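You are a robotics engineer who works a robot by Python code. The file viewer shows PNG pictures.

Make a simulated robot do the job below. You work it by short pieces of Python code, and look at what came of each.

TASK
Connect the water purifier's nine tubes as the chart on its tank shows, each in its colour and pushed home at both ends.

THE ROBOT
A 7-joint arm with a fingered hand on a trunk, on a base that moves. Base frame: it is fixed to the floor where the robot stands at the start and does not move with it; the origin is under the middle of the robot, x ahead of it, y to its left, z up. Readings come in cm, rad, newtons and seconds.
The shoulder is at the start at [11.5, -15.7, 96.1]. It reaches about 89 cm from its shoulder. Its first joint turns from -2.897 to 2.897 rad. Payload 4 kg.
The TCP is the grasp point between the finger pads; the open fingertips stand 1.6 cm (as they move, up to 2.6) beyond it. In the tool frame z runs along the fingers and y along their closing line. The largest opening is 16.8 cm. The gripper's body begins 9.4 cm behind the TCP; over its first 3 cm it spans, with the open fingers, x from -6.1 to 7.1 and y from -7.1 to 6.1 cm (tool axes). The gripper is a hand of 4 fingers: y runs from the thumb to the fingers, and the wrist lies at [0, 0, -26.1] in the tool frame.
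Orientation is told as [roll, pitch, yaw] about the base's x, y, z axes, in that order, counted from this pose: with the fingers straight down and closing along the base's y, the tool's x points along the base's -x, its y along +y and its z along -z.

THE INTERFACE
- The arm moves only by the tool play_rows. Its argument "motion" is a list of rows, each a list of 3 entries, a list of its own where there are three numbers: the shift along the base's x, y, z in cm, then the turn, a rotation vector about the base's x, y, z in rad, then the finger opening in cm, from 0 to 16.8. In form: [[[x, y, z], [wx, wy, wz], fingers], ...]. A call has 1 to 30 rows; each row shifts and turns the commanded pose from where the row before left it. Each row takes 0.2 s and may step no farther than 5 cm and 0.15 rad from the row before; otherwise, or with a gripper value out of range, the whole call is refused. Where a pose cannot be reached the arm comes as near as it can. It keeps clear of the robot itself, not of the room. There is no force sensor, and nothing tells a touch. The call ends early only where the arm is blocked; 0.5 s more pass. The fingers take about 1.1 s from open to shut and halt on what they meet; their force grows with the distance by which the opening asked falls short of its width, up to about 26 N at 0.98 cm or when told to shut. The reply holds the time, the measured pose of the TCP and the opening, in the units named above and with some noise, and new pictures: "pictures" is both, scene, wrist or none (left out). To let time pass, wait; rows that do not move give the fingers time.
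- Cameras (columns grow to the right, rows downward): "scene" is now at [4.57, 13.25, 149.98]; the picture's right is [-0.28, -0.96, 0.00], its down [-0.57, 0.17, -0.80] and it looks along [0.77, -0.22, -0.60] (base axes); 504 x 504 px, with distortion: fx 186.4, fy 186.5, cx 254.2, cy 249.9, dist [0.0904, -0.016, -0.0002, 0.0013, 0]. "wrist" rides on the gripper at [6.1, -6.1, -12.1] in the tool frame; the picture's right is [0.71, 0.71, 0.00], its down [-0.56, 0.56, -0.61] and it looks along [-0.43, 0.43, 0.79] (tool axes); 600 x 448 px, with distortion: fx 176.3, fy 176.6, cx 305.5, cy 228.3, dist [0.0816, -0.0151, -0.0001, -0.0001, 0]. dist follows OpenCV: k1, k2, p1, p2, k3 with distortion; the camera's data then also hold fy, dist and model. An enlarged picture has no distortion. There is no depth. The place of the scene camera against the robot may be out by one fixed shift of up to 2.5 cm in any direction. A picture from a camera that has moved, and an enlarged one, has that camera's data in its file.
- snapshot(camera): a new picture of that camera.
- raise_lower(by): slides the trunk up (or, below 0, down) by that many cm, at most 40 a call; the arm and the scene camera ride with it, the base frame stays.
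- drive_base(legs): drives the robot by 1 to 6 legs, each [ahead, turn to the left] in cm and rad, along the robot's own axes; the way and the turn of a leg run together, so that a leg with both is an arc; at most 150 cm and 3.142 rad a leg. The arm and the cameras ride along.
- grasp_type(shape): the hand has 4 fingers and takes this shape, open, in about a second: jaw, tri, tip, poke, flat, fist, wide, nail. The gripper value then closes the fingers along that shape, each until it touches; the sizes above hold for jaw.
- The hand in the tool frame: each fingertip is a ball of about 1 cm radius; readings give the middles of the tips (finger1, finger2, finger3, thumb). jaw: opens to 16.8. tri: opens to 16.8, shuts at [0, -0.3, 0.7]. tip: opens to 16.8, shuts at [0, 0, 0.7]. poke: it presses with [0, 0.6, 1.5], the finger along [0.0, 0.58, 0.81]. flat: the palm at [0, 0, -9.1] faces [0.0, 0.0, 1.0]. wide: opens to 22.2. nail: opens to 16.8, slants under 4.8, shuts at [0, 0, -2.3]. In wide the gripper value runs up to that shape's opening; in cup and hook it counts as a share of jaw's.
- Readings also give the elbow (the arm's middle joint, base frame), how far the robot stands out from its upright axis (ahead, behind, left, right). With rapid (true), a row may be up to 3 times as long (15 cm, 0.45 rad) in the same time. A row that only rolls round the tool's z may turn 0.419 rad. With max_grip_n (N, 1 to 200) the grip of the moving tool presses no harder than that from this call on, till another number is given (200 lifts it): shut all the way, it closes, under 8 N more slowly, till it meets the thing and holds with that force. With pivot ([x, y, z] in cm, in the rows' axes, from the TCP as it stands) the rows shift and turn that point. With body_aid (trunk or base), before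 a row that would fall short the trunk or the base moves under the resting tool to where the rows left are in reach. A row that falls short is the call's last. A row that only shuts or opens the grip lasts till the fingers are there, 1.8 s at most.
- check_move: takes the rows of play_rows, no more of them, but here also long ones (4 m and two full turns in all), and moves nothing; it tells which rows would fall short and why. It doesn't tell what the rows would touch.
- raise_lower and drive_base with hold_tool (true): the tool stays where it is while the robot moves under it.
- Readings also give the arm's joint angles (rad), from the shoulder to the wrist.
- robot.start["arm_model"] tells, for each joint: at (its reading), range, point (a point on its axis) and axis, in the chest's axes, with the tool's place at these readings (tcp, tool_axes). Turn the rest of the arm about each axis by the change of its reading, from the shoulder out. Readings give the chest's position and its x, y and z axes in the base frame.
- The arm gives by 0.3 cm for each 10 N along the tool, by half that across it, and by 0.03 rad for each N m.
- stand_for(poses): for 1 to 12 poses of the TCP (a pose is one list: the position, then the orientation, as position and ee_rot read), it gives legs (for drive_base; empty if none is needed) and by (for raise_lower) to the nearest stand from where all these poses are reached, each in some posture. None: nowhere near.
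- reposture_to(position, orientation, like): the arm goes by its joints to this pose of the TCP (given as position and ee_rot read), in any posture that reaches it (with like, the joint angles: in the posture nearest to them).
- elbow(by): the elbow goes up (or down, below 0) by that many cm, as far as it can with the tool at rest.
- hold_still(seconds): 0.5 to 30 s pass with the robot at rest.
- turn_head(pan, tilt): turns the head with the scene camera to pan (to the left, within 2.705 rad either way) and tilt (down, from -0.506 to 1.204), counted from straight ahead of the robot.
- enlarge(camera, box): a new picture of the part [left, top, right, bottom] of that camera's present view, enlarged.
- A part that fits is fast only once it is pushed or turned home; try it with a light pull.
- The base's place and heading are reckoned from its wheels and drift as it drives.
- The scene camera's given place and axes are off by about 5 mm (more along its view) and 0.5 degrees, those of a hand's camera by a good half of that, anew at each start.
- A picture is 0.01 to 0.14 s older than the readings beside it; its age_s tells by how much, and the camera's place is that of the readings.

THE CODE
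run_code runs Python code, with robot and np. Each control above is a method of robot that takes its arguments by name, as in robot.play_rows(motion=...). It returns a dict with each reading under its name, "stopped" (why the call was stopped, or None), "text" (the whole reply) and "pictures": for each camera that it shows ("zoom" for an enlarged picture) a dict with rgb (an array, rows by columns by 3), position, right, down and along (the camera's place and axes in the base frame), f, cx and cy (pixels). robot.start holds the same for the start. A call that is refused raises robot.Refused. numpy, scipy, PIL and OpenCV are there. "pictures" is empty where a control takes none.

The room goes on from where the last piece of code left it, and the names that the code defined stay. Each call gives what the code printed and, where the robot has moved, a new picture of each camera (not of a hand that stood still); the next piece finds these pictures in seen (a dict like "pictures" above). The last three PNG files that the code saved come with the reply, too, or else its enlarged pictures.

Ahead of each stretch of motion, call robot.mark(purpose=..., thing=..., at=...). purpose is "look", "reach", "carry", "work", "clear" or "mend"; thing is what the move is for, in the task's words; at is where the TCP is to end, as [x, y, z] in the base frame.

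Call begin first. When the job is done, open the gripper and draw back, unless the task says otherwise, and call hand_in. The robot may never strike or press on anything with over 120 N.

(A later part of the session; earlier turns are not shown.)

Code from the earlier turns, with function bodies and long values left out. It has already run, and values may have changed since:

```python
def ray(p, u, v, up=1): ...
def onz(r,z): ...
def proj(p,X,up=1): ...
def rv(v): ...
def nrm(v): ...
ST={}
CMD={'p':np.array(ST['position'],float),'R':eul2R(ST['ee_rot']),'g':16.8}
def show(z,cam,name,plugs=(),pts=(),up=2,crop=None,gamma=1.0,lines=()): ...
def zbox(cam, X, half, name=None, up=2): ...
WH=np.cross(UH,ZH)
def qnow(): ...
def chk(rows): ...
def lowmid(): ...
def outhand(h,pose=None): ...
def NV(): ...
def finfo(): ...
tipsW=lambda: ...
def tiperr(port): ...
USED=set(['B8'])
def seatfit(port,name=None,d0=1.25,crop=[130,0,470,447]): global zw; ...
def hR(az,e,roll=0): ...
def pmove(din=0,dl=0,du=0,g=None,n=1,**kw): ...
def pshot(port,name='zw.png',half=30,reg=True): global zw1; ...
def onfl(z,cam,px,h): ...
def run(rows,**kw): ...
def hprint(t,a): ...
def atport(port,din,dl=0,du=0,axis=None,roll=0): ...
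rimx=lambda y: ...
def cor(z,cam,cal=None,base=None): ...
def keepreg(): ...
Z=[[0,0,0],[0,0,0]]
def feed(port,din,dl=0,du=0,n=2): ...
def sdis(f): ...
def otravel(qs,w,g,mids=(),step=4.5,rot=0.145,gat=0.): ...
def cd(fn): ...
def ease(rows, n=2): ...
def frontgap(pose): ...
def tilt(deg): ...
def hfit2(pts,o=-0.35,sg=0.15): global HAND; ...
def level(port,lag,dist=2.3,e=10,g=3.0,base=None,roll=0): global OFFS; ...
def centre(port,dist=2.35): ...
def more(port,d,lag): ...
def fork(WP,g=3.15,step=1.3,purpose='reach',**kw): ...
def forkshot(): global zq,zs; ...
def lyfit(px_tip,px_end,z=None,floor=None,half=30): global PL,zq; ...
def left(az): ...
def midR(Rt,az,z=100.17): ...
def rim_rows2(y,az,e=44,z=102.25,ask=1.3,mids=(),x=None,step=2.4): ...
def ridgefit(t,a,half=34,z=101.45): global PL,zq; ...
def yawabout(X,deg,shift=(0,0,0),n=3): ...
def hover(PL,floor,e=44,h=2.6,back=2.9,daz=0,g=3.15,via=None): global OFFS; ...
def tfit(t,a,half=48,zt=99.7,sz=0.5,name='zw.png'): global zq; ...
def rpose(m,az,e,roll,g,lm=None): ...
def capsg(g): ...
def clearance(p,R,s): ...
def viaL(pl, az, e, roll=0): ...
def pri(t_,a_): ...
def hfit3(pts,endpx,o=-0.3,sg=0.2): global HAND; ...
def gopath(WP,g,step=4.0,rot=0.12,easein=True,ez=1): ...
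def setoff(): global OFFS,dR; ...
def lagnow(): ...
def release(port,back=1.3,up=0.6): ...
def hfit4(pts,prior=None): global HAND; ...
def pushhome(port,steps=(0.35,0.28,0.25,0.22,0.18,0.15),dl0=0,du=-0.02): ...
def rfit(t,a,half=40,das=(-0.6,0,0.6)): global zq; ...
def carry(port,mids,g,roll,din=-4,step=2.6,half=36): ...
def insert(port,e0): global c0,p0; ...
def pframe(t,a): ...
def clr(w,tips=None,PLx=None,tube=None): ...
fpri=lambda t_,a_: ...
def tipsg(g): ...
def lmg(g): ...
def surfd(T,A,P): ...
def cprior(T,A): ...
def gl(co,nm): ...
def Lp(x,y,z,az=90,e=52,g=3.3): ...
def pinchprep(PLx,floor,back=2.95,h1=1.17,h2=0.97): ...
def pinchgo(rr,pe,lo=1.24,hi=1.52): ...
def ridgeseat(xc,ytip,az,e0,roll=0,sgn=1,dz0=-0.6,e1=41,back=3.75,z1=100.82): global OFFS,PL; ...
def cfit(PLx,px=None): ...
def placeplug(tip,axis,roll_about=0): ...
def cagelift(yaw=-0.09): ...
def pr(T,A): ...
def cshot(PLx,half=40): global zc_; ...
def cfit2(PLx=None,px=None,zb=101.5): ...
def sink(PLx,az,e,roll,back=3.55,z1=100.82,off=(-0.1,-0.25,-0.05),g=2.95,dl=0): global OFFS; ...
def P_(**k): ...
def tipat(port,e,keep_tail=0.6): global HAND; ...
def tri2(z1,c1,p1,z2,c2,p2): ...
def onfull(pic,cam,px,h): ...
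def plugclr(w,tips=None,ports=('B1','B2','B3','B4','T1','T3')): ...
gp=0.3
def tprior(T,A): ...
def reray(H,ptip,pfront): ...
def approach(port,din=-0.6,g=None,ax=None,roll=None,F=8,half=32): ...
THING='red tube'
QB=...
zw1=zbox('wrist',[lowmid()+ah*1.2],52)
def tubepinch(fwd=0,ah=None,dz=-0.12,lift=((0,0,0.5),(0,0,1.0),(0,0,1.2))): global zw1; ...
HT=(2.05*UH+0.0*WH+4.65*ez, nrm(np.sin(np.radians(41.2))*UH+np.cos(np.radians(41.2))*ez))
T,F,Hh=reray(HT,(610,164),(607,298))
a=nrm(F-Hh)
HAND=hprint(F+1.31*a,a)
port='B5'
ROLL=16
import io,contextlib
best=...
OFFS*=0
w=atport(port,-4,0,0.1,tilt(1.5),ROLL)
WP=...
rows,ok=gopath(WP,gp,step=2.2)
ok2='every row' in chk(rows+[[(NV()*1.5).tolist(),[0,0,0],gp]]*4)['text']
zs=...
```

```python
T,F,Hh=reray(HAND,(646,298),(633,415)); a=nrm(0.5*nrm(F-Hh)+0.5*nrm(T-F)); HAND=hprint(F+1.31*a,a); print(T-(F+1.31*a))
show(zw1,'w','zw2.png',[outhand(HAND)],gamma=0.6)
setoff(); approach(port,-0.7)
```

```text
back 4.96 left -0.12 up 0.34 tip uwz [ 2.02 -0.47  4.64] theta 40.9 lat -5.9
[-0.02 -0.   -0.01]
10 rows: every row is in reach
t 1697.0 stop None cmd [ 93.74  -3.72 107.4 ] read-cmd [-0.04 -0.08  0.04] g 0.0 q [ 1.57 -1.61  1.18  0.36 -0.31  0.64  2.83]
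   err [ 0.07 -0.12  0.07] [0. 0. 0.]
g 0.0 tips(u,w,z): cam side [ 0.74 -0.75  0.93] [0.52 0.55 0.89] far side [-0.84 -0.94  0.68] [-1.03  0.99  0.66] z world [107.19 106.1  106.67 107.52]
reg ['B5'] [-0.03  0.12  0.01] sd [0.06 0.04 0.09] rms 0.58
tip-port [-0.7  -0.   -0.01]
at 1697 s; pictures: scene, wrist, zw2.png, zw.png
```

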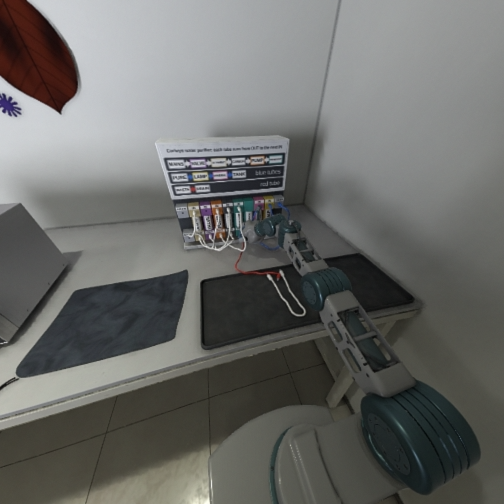

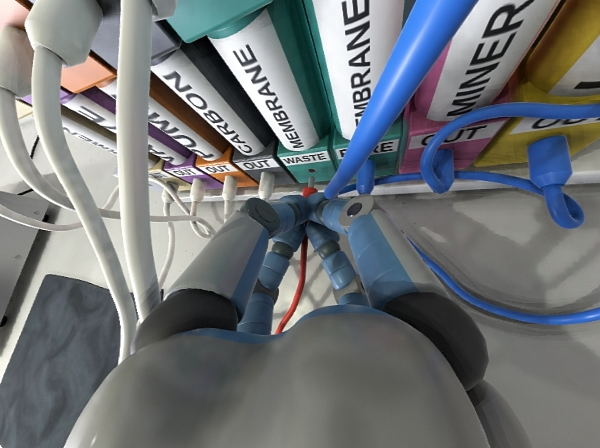

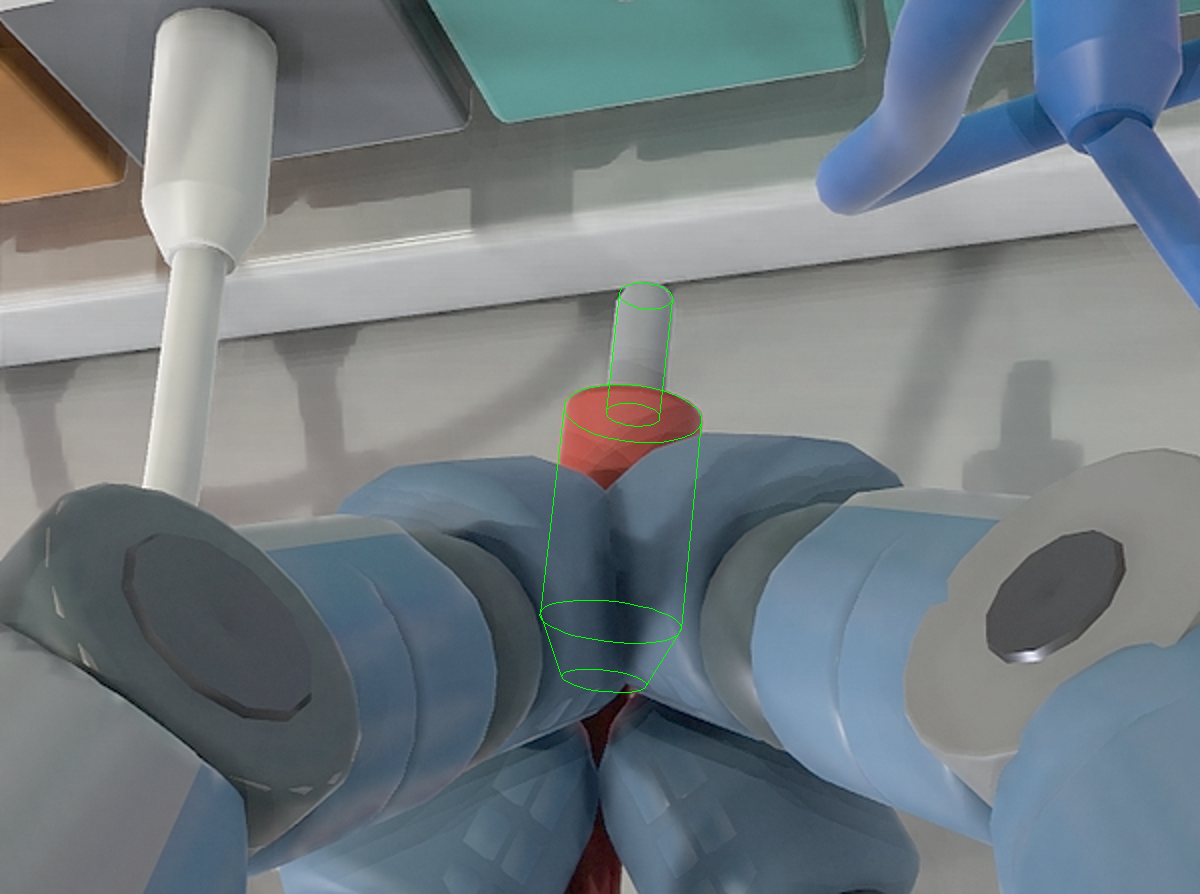

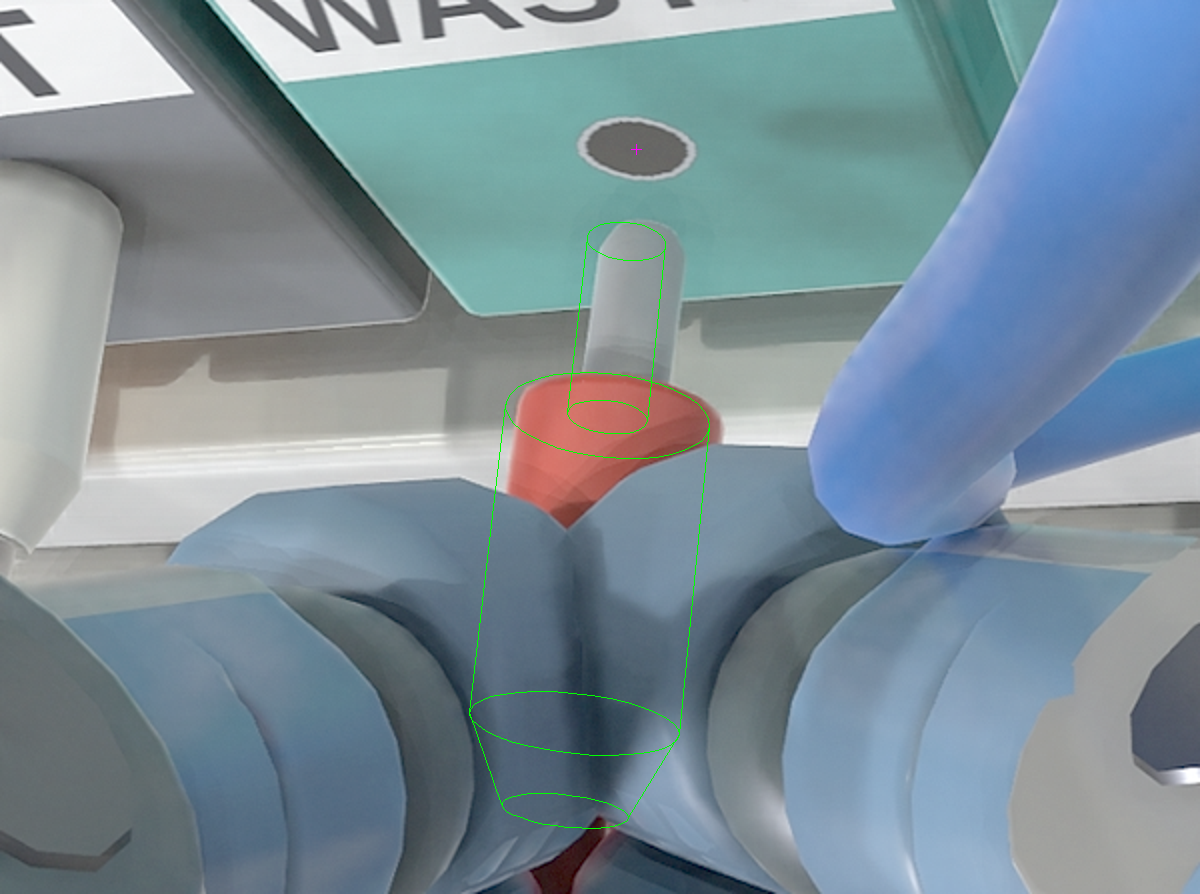

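```python
T,F,Hh=reray(HAND,(641,240),(619,417)); a=nrm(0.5*nrm(F-Hh)+0.5*nrm(T-F)); HAND=hprint(F+1.31*a,a)
e0=tiperr(port); print(e0)
ok=insert(port,e0); print(ok)
if ok:
    for d in (0.3,0.28,0.25):
        e_=feed(port,d,0,-0.02,n=1)
        if lagnow()>0.7: break
pshot(port,half=30,reg=False); finfo()
```

```text
back 4.97 left -0.15 up 0.33 tip uwz [ 2.03 -0.57  4.63] theta 41.0 lat -7.0
[-0.69 -0.1  -0.04]
tip [-0.03  0.01 -0.15] lag [ 0.1  -0.01 -0.06] g 0.0
   cmd 0.59 adv 0.66
tip [ 0.3   0.04 -0.09] lag [ 0.04  0.04 -0.04] g 0.0
   cmd 0.99 adv 1.00
reg: no holes
tip [ 0.74 -0.   -0.07] lag [ 0.06 -0.02  0.01] g 0.0
   cmd 1.41 adv 1.44
True
reg: no holes
tip [ 1.    0.16 -0.  ] lag [0.01 0.15 0.1 ] g 0.0
   cmd 1.71 adv 1.69
reg: no holes
tip [ 1.06  0.14 -0.19] lag [-0.19  0.13 -0.05] g 0.0
   cmd 1.99 adv 1.76
reg: no holes
tip [ 1.21  0.16 -0.12] lag [-0.29  0.15  0.04] g 0.0
   cmd 2.24 adv 1.91
tip-port [ 1.21  0.16 -0.12]
g 0.0 tips(u,w,z): cam side [ 0.74 -0.75  0.93] [0.52 0.55 0.89] far side [-0.84 -0.94  0.68] [-0.97  0.98  0.74] z world [107.16 106.08 106.64 107.49]
at 1702 s; pictures: scene, wrist, zw.png
```

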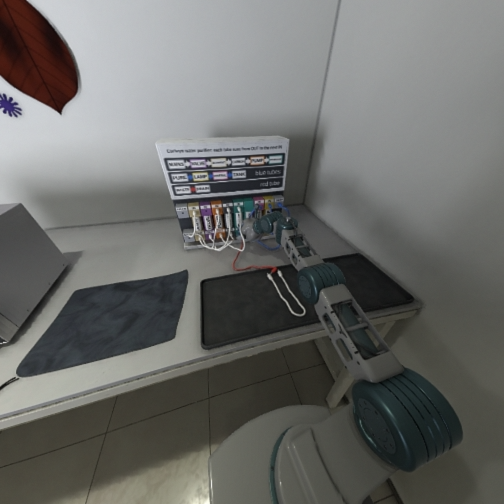

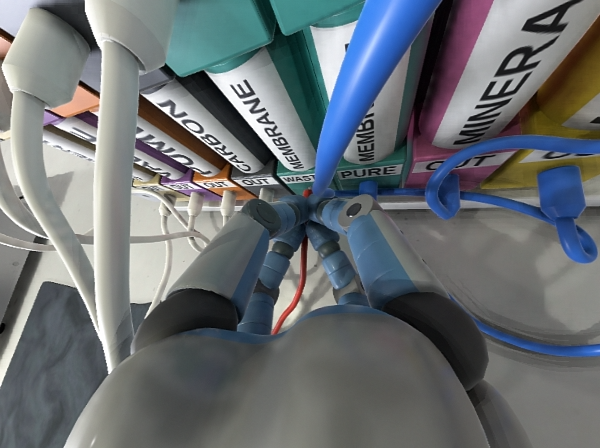

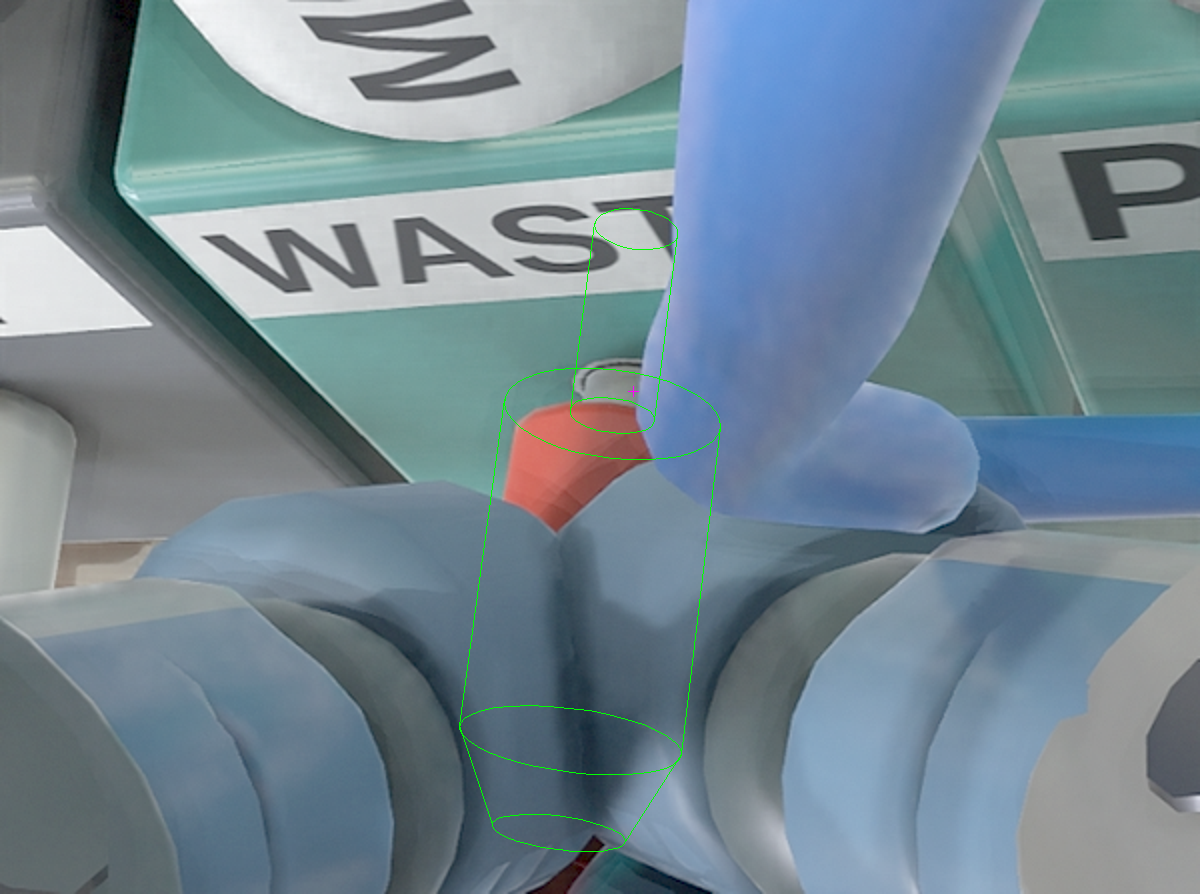

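```python
prev=e_[0]
for d in (0.25,0.2,0.2,0.18):
    e_=feed(port,d,-0.03,-0.03,n=1); f=np.array(ST['fingertips']); print('   w',abs(f[1]@WH).round(2),abs(f[2]@WH).round(2))
    if lagnow()>0.8 or e_[0]>1.75: break
pshot(port,half=30,reg=False); finfo()
```

```text
reg: no holes
tip [ 1.34  0.06 -0.21] lag [-0.42  0.07 -0.02] g 0.0
   cmd 2.49 adv 2.04
   w 0.94 0.98
reg: no holes
tip [ 1.79 -0.03 -0.15] lag [-0.17  0.01  0.07] g 0.0
   cmd 2.69 adv 2.49
   w 0.94 0.98
tip-port [ 1.79 -0.03 -0.15]
g 0.0 tips(u,w,z): cam side [ 0.74 -0.75  0.93] [0.52 0.55 0.89] far side [-0.84 -0.94  0.68] [-0.97  0.98  0.74] z world [107.12 106.04 106.61 107.46]
at 1703 s; pictures: scene, wrist, zw.png
```

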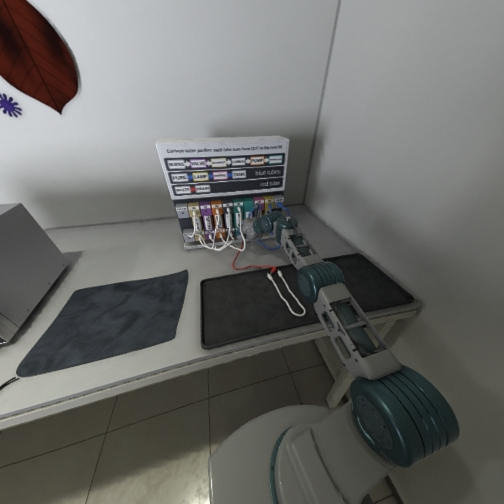

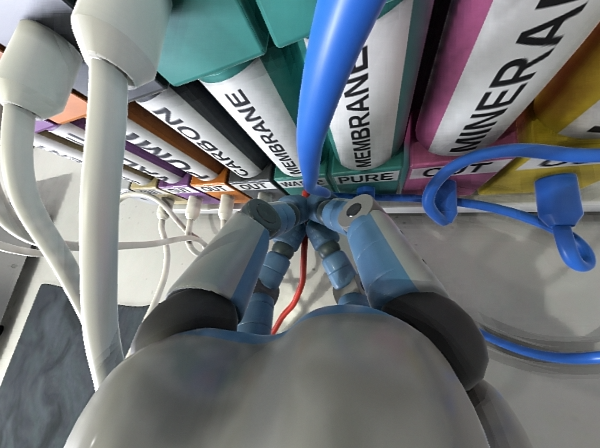

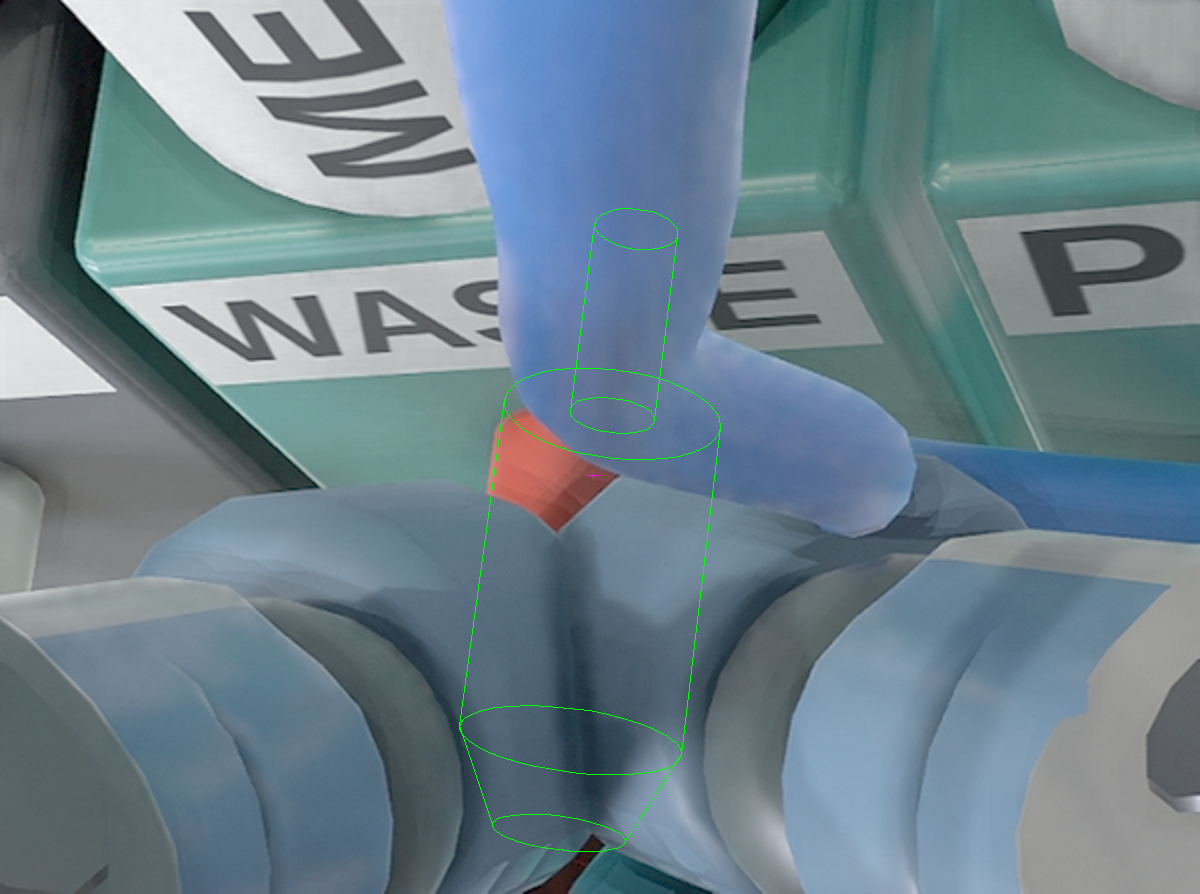

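```python
for d in (0.2,0.15): e_=feed(port,d,0,-0.02,n=1)
lag=lagnow(); print(lag)
robot.mark(purpose='clear',thing=THING,at=(CMD['p']-NV()*3).tolist())
pmove(-lag+0.05,0,0,n=1,quiet=True); run([Z+[2.6]],max_grip_n=200,quiet=True)
run([[(-NV()*0.8+[0,-0.1,0.3]).tolist(),[0,0,0],2.6],[(-NV()*1.2+[0,-0.4,0.9]).tolist(),[0,0,0],2.6],[(-NV()*1.0+[0,-1.0,0.8]).tolist(),[0,0,0],2.6]],quiet=True); keepreg()
print(seatfit(port,'zw.png',d0=1.3,crop=None))
zs=zbox('scene',[[66,-25,99.5],[100,10,99.5],[100,-22,120]],6); show(zs,'s','zs.png',gamma=0.7)
```

```text
reg: no holes
tip [ 1.83 -0.03 -0.18] lag [-0.33  0.01  0.06] g 0.0
   cmd 2.89 adv 2.53
reg: no holes
tip [ 1.87 -0.17 -0.26] lag [-0.44 -0.12  0.  ] g 0.0
   cmd 3.04 adv 2.57
0.46807107212387455
B5 depth 1.41 gap -0.1
1.4066207330342742
at 1707 s; pictures: scene, wrist, zw.png, zs.png
```

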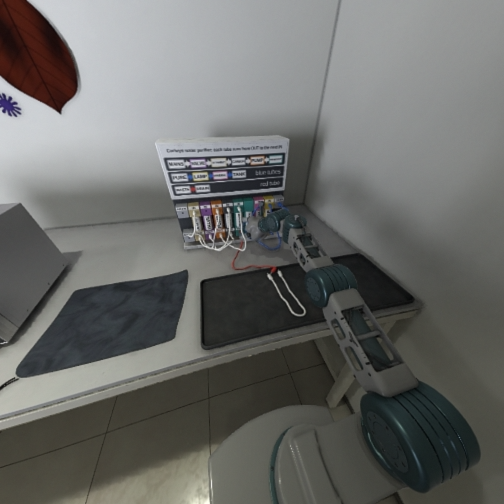

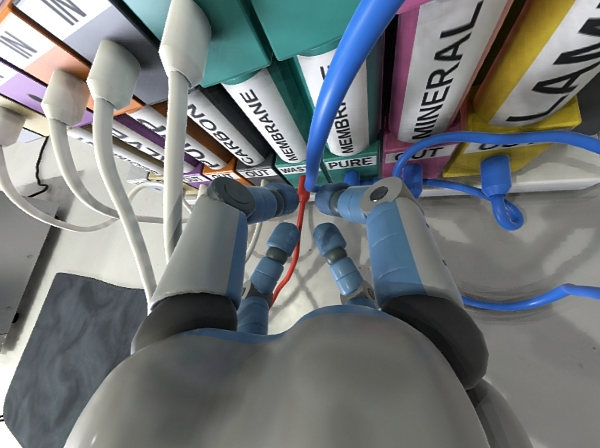

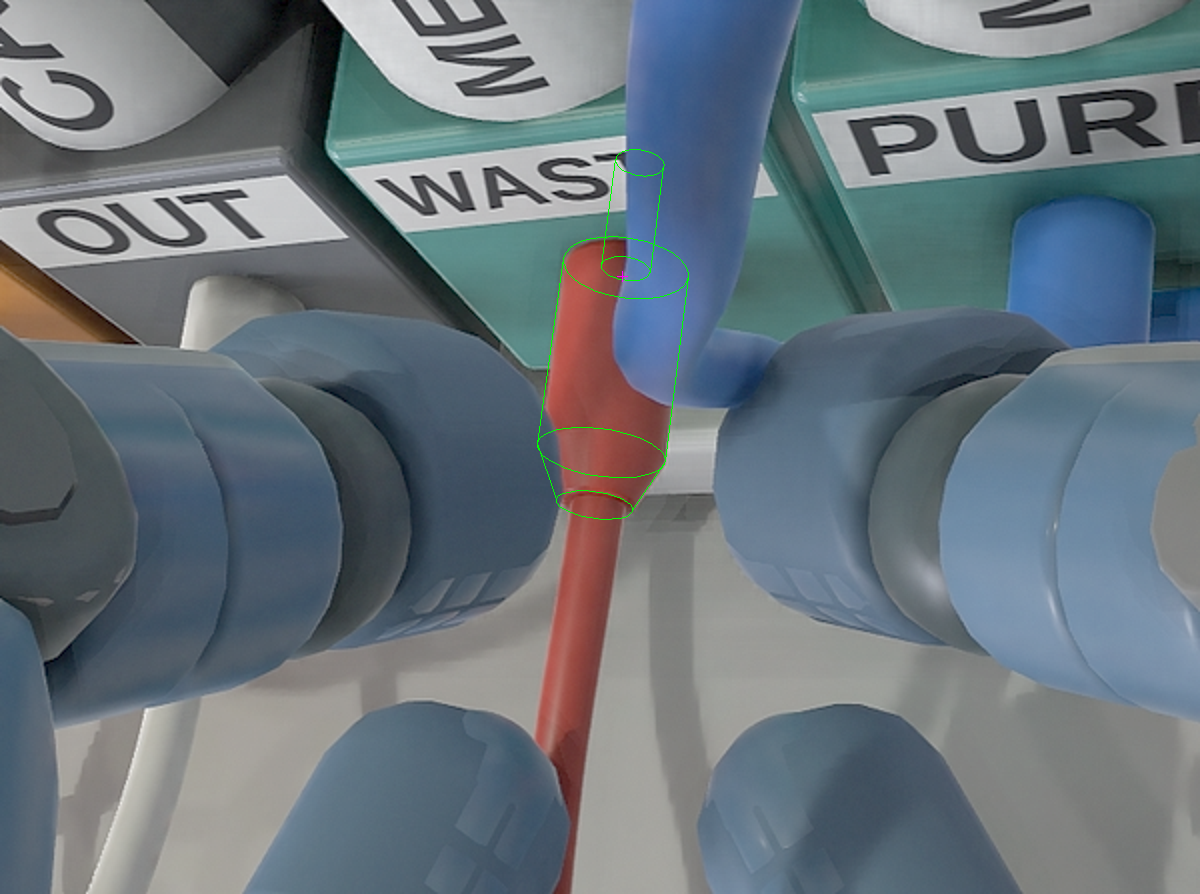

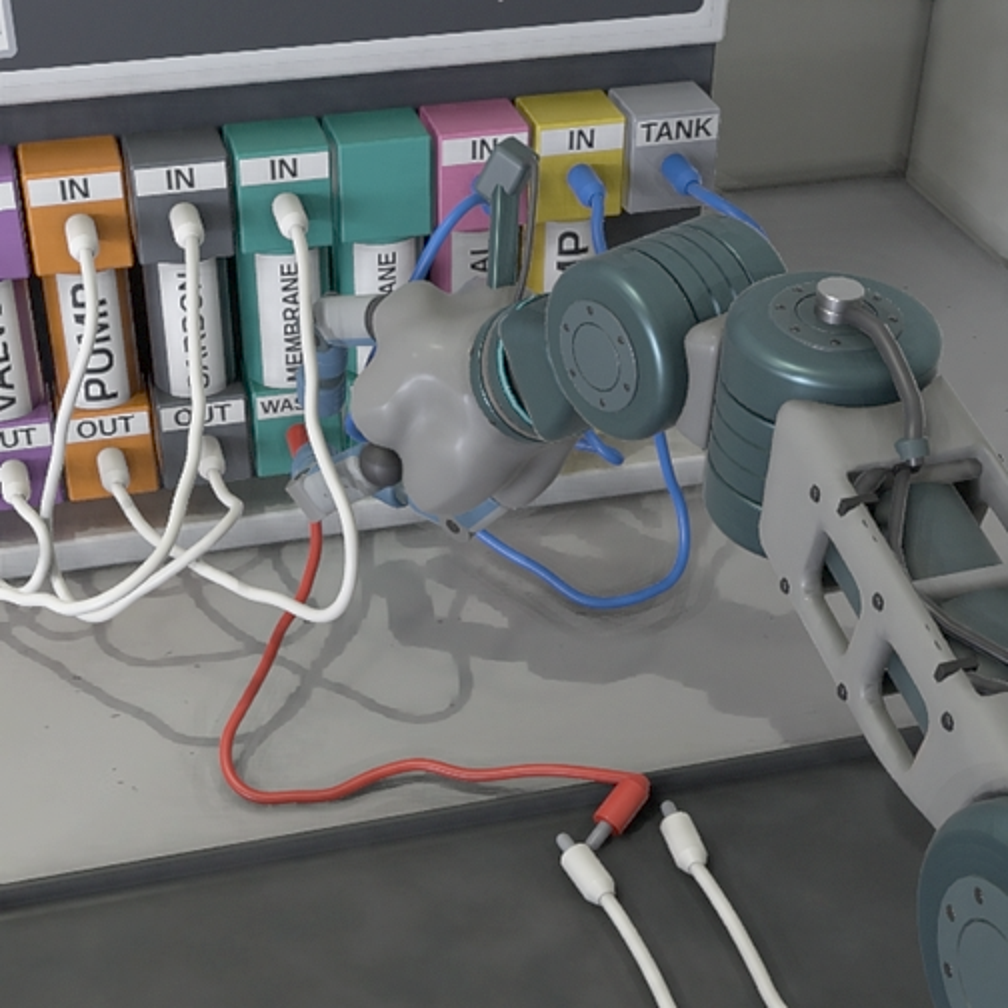

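```python
USED.add('B5'); setoff(); p=CMD['p'].copy(); R=CMD['R'].copy()
WP=[(p+[-1.0,-2.6,0.3],R),(p+[-2.6,-4.3,0.8],R),(p+[-6.0,-4.6,2.0],R)]
rows,ok=gopath(WP,2.6,step=1.5); print(ok,len(rows))
if ok:
    robot.mark(purpose='clear',thing=THING,at=WP[-1][0].tolist()); run(rows)
zs=zbox('scene',[[66,-25,99.5],[100,10,99.5],[100,-22,120]],6); show(zs,'s','zs.png',gamma=0.7)
```

```text
9 rows: every row is in reach
True 9
t 1708.7 stop None cmd [ 87.36  -9.77 111.28] read-cmd [-0.   -0.05  0.06] g 2.55 q [ 1.88 -1.78  1.08  0.41 -0.48  0.69  2.86]
   err [0.18 0.07 0.05] [0. 0. 0.]
at 1709 s; pictures: scene, wrist, zs.png
```

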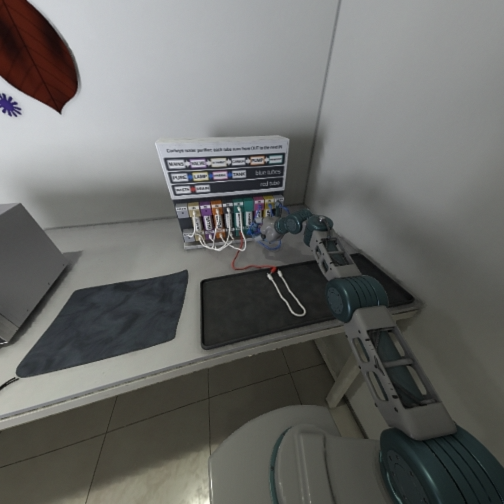

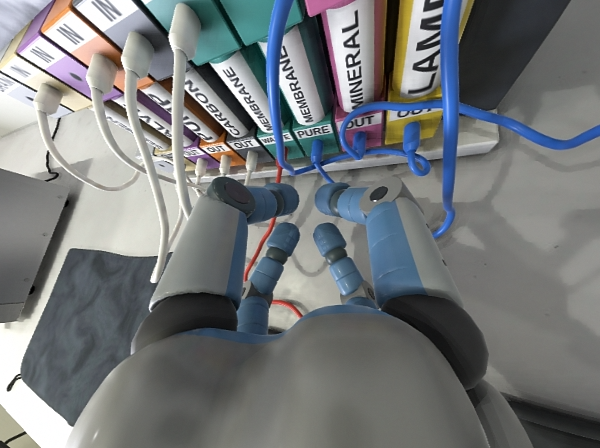

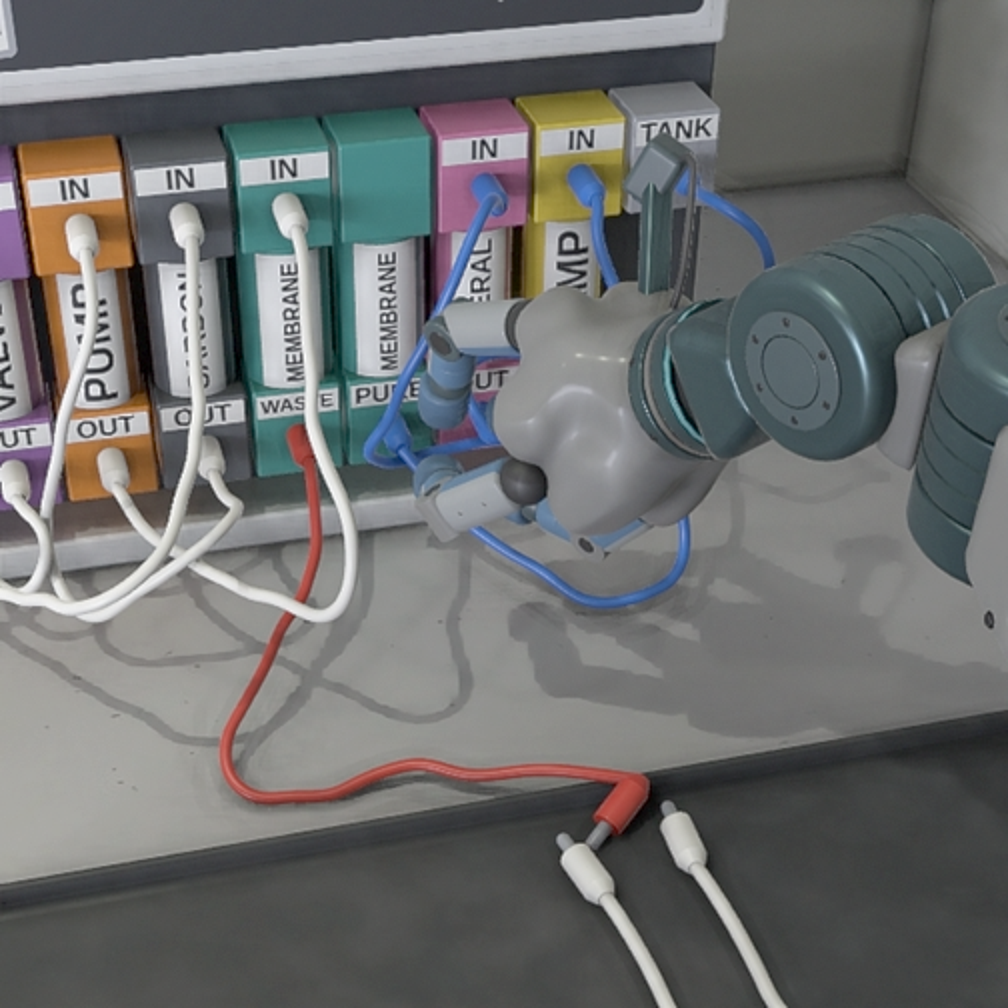

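```python
z2=zbox('scene',[[70,-17,99.5],[80,3,101]],5); show(z2,'s','zs.png',gamma=0.7); zs2=z2
RT=onfl(zs,'s',[(640,783,101.6),(597,845,100.4),(600,774,101.4),(555,770,101.2),(500,775,100.8),(420,765,100.3),(330,793,99.6),(260,797,99.42),(226,750,99.42)],100); print(RT,[rimx(-10)])
OFFS=np.zeros(3); dR=np.eye(3); g_=1.5
w=rpose((76.2,-8.0,104.8),-92,48,4,g_,lmg(g_))
W=[(np.array([81.,-10,113]),hR(-10,43)),(np.array([76.5,-9,111]),hR(-50,46)),(w[0],w[1])]
rows,ok=gopath(W,g_,step=3,rot=0.14); print(ok,len(rows))
```

```text
[[ 73.21 -13.03 101.6 ]
 [ 71.16 -10.33 100.4 ]
 [ 74.47 -11.61 101.4 ]
 [ 75.49  -9.82 101.2 ]
 [ 76.28  -7.47 100.8 ]
 [ 78.48  -4.29 100.3 ]
 [ 78.51   0.    99.6 ]
 [ 79.32   3.13  99.42]
 [ 83.     4.04  99.42]] [74.54299999999999]
17 rows: every row is in reach
True 17
at 1709 s; pictures: scene, wrist, zs.png
```

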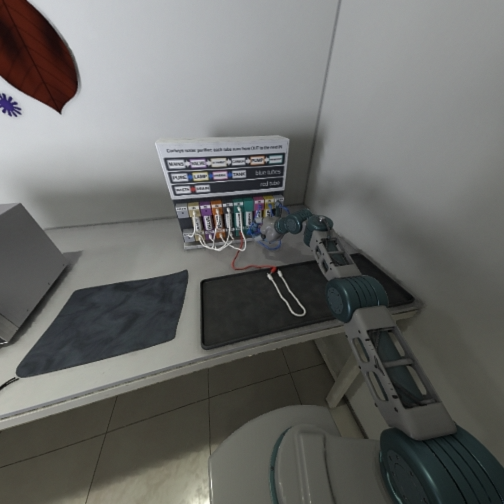

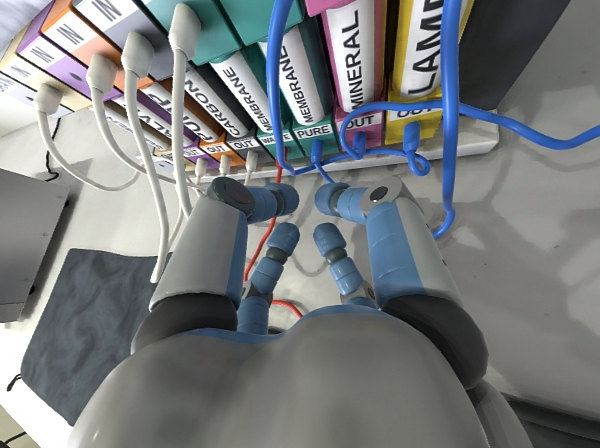

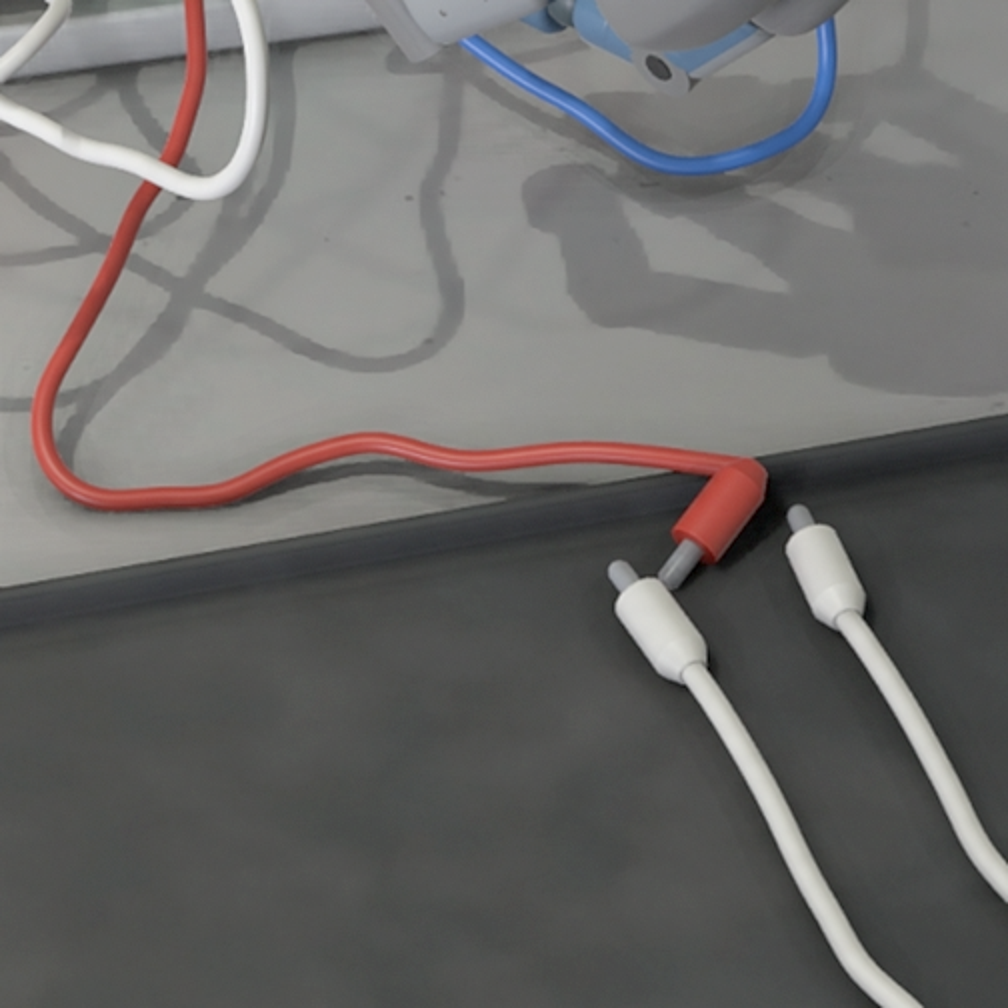

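```python
import inspect
robot.mark(purpose='reach',thing=THING,at=w[0].tolist())
r=run(rows); finfo(); print(lowmid(),qnow())
zw1=zbox('wrist',[np.array([75.5,-9.5,101])],70); show(zw1,'w','zw.png',pts=[lowmid()],gamma=0.6)
zs1=zbox('scene',[np.array([75.5,-9.5,101])],28); show(zs1,'s','zs.png',pts=[lowmid()],gamma=0.7)
```

```text
t 1715.5 stop None cmd [ 76.1   -8.46 106.13] read-cmd [-0.03 -0.    0.  ] g 1.43 q [-0.52  0.34  0.59  1.34  1.32  0.81  3.  ]
   err [ 0.03 -0.1   0.09] [-0.  0.  0.]
g 1.43 tips(u,w,z): cam side [ 1.21 -1.21  0.72] [1.12 1.17 0.66] far side [-1.19 -1.19  0.71] [-1.17  1.21  0.7 ] z world [106.41 104.81 105.   106.56]
[ 76.25  -8.17 104.91] [-0.52  0.34  0.59  1.34  1.32  0.81  3.  ]
at 1715 s; pictures: scene, wrist, zw.png, zs.png
```

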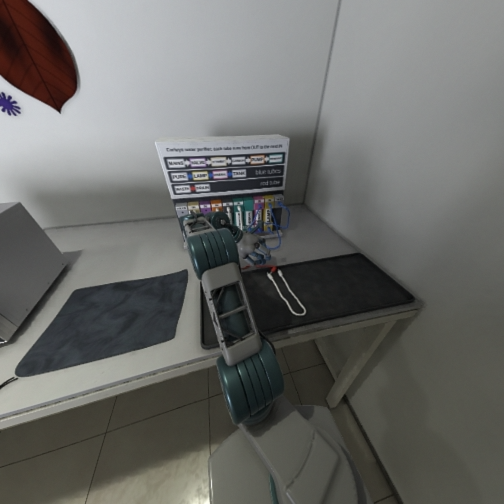

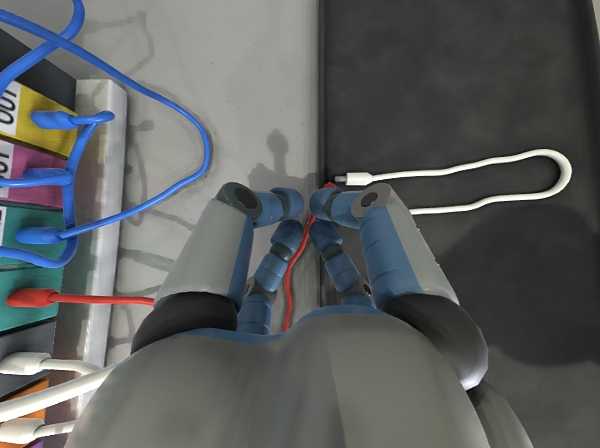

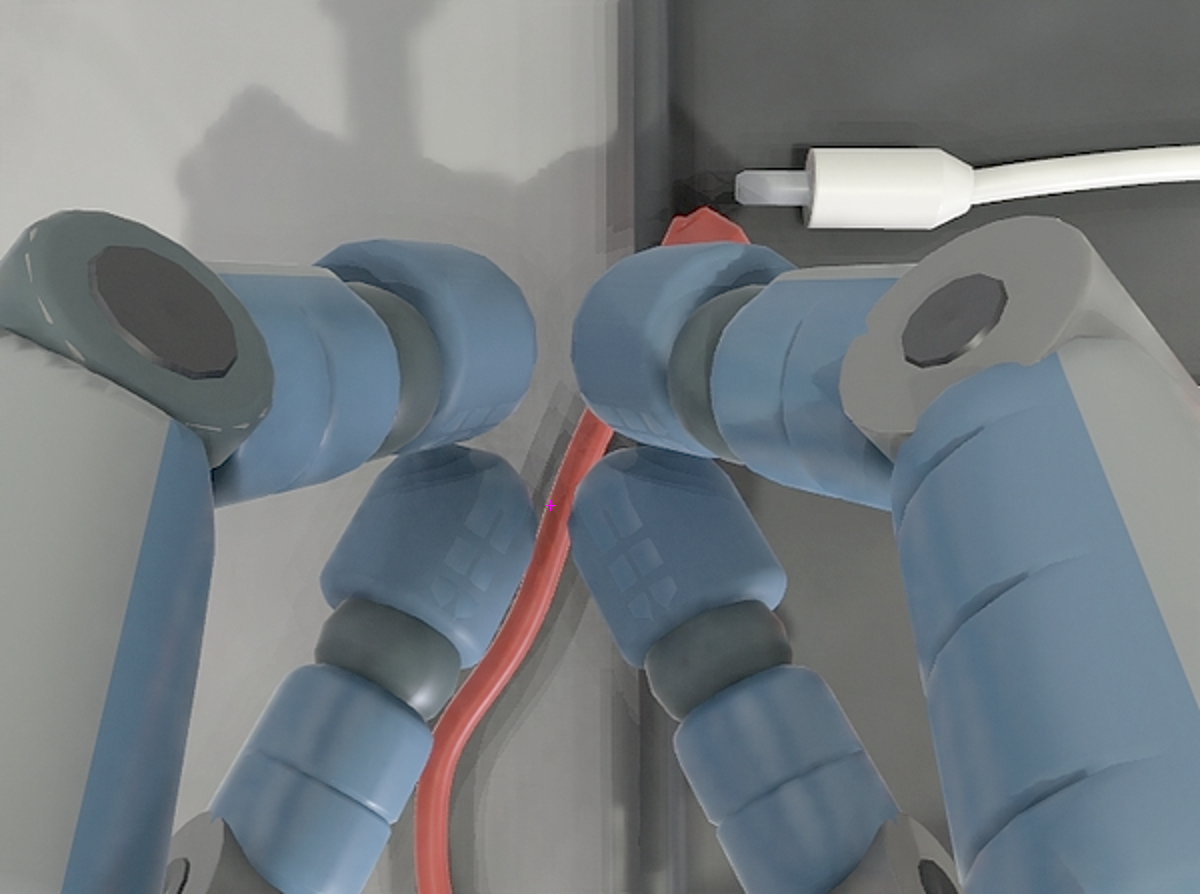

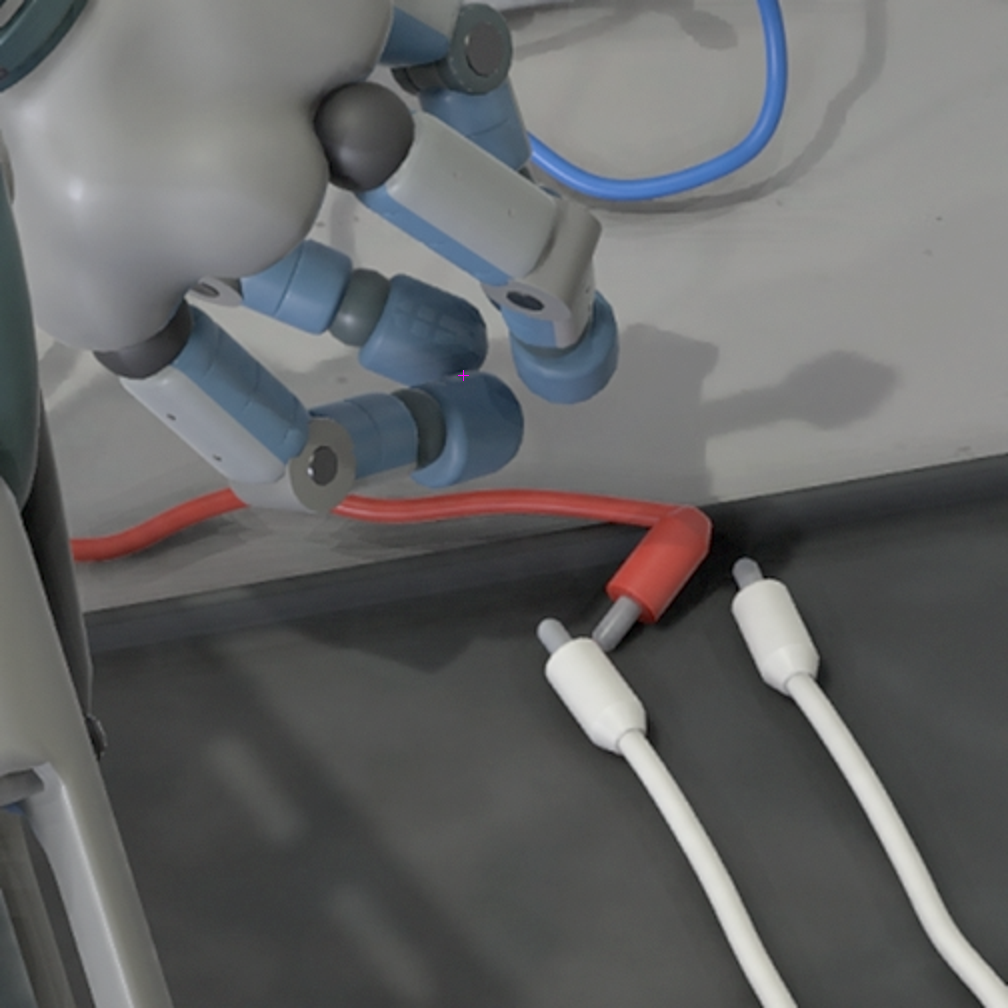

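```python
def trace(zw,pw,zs,ps,hs=np.arange(99.2,104,0.02)):
    zc=cor(zs,'s'); P=np.array(ps,float); out=[]
    for px in pw:
        X=np.array([onz(ray(cor(zw,'w'),*px,2),h) for h in hs]); uv=np.array([proj(zc,x,2) for x in X]).reshape(-1,2)
        d=np.full(len(uv),1e9)
        for a,b in zip(P[:-1],P[1:]):
            t=np.clip((uv-a)@(b-a)/((b-a)@(b-a)),0,1); d=np.minimum(d,np.linalg.norm(uv-a-t[:,None]*(b-a),axis=1))
        i=d.argmin(); out.append(X[i]); print(px,X[i].round(2),round(d[i],1))
    return np.array(out)
TR=trace(zw1,[(598,422),(570,480),(547,565),(505,660),(460,730),(435,800)],zs1,[(680,519),(600,510),(510,500),(400,512),(340,505),(280,498),(230,502),(100,548)])
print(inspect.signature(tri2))
print(onfl(zs1,'s',[(690,522,101.0),(690,522,101.5),(635,602,100.6),(600,640,100.3)],0))
print(onfl(zw1,'w',[(705,215,101.0),(705,215,101.5),(705,215,102)],0))
```

```text
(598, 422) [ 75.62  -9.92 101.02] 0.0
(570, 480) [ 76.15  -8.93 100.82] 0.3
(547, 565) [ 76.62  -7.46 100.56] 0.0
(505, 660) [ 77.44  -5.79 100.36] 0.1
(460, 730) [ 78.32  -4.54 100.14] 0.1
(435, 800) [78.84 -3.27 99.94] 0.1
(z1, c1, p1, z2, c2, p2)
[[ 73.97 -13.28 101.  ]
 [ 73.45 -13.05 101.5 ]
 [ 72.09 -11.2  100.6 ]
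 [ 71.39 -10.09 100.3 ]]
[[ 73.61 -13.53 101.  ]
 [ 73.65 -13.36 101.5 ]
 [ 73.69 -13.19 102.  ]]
at 1715 s; pictures: none, as the robot has not moved
```

```python
print(tipsW())
m=np.array([75.42,-10.3,101.6]); d=m-lowmid(); print(d)
rows=[[(d*f).tolist(),[0,0,0],1.9] for f in (0.2,0.35,0.3)]
rows[0][0][2]=d[2]*0.1; rows[1][0][2]=d[2]*0.3; rows[2][0][2]=d[2]*0.35
rows.append([[d[0]*0.15,d[1]*0.15,d[2]*0.25],[0,0,0],1.9])
if 'every row' in chk(rows)['text']:
    robot.mark(purpose='reach',thing=THING,at=(CMD['p']+d).tolist())
    run(rows); finfo(); print(lowmid())
zw1=zbox('wrist',[lowmid()+[0,-1,0]],45); show(zw1,'w','zw.png',pts=[lowmid()],gamma=0.6)
zs1=zbox('scene',[np.array([75.5,-9.5,101])],22); show(zs1,'s','zs.png',pts=[lowmid()],gamma=0.7)
```

```text
[[ 74.86  -9.9  106.41]
 [ 75.05  -8.12 104.81]
 [ 77.44  -8.21 105.  ]
 [ 77.23  -9.88 106.56]]
[-0.83 -2.13 -3.31]
4 rows: every row is in reach
t 1716.7 stop None cmd [ 75.27 -10.59 102.82] read-cmd [-0.06 -0.04  0.31] g 1.83 q [-0.84  0.82  0.7   1.26  1.16  0.75  3.01]
   err [-0.03 -0.06  0.16] [-0.  0.  0.]
g 1.83 tips(u,w,z): cam side [ 1.35 -1.44  0.73] [1.39 1.29 0.66] far side [-1.11 -1.17  0.53] [-1.34  1.24  0.71] z world [103.25 101.77 101.65 103.51]
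[ 75.38 -10.17 101.71]
at 1717 s; pictures: scene, wrist, zw.png, zs.png
```

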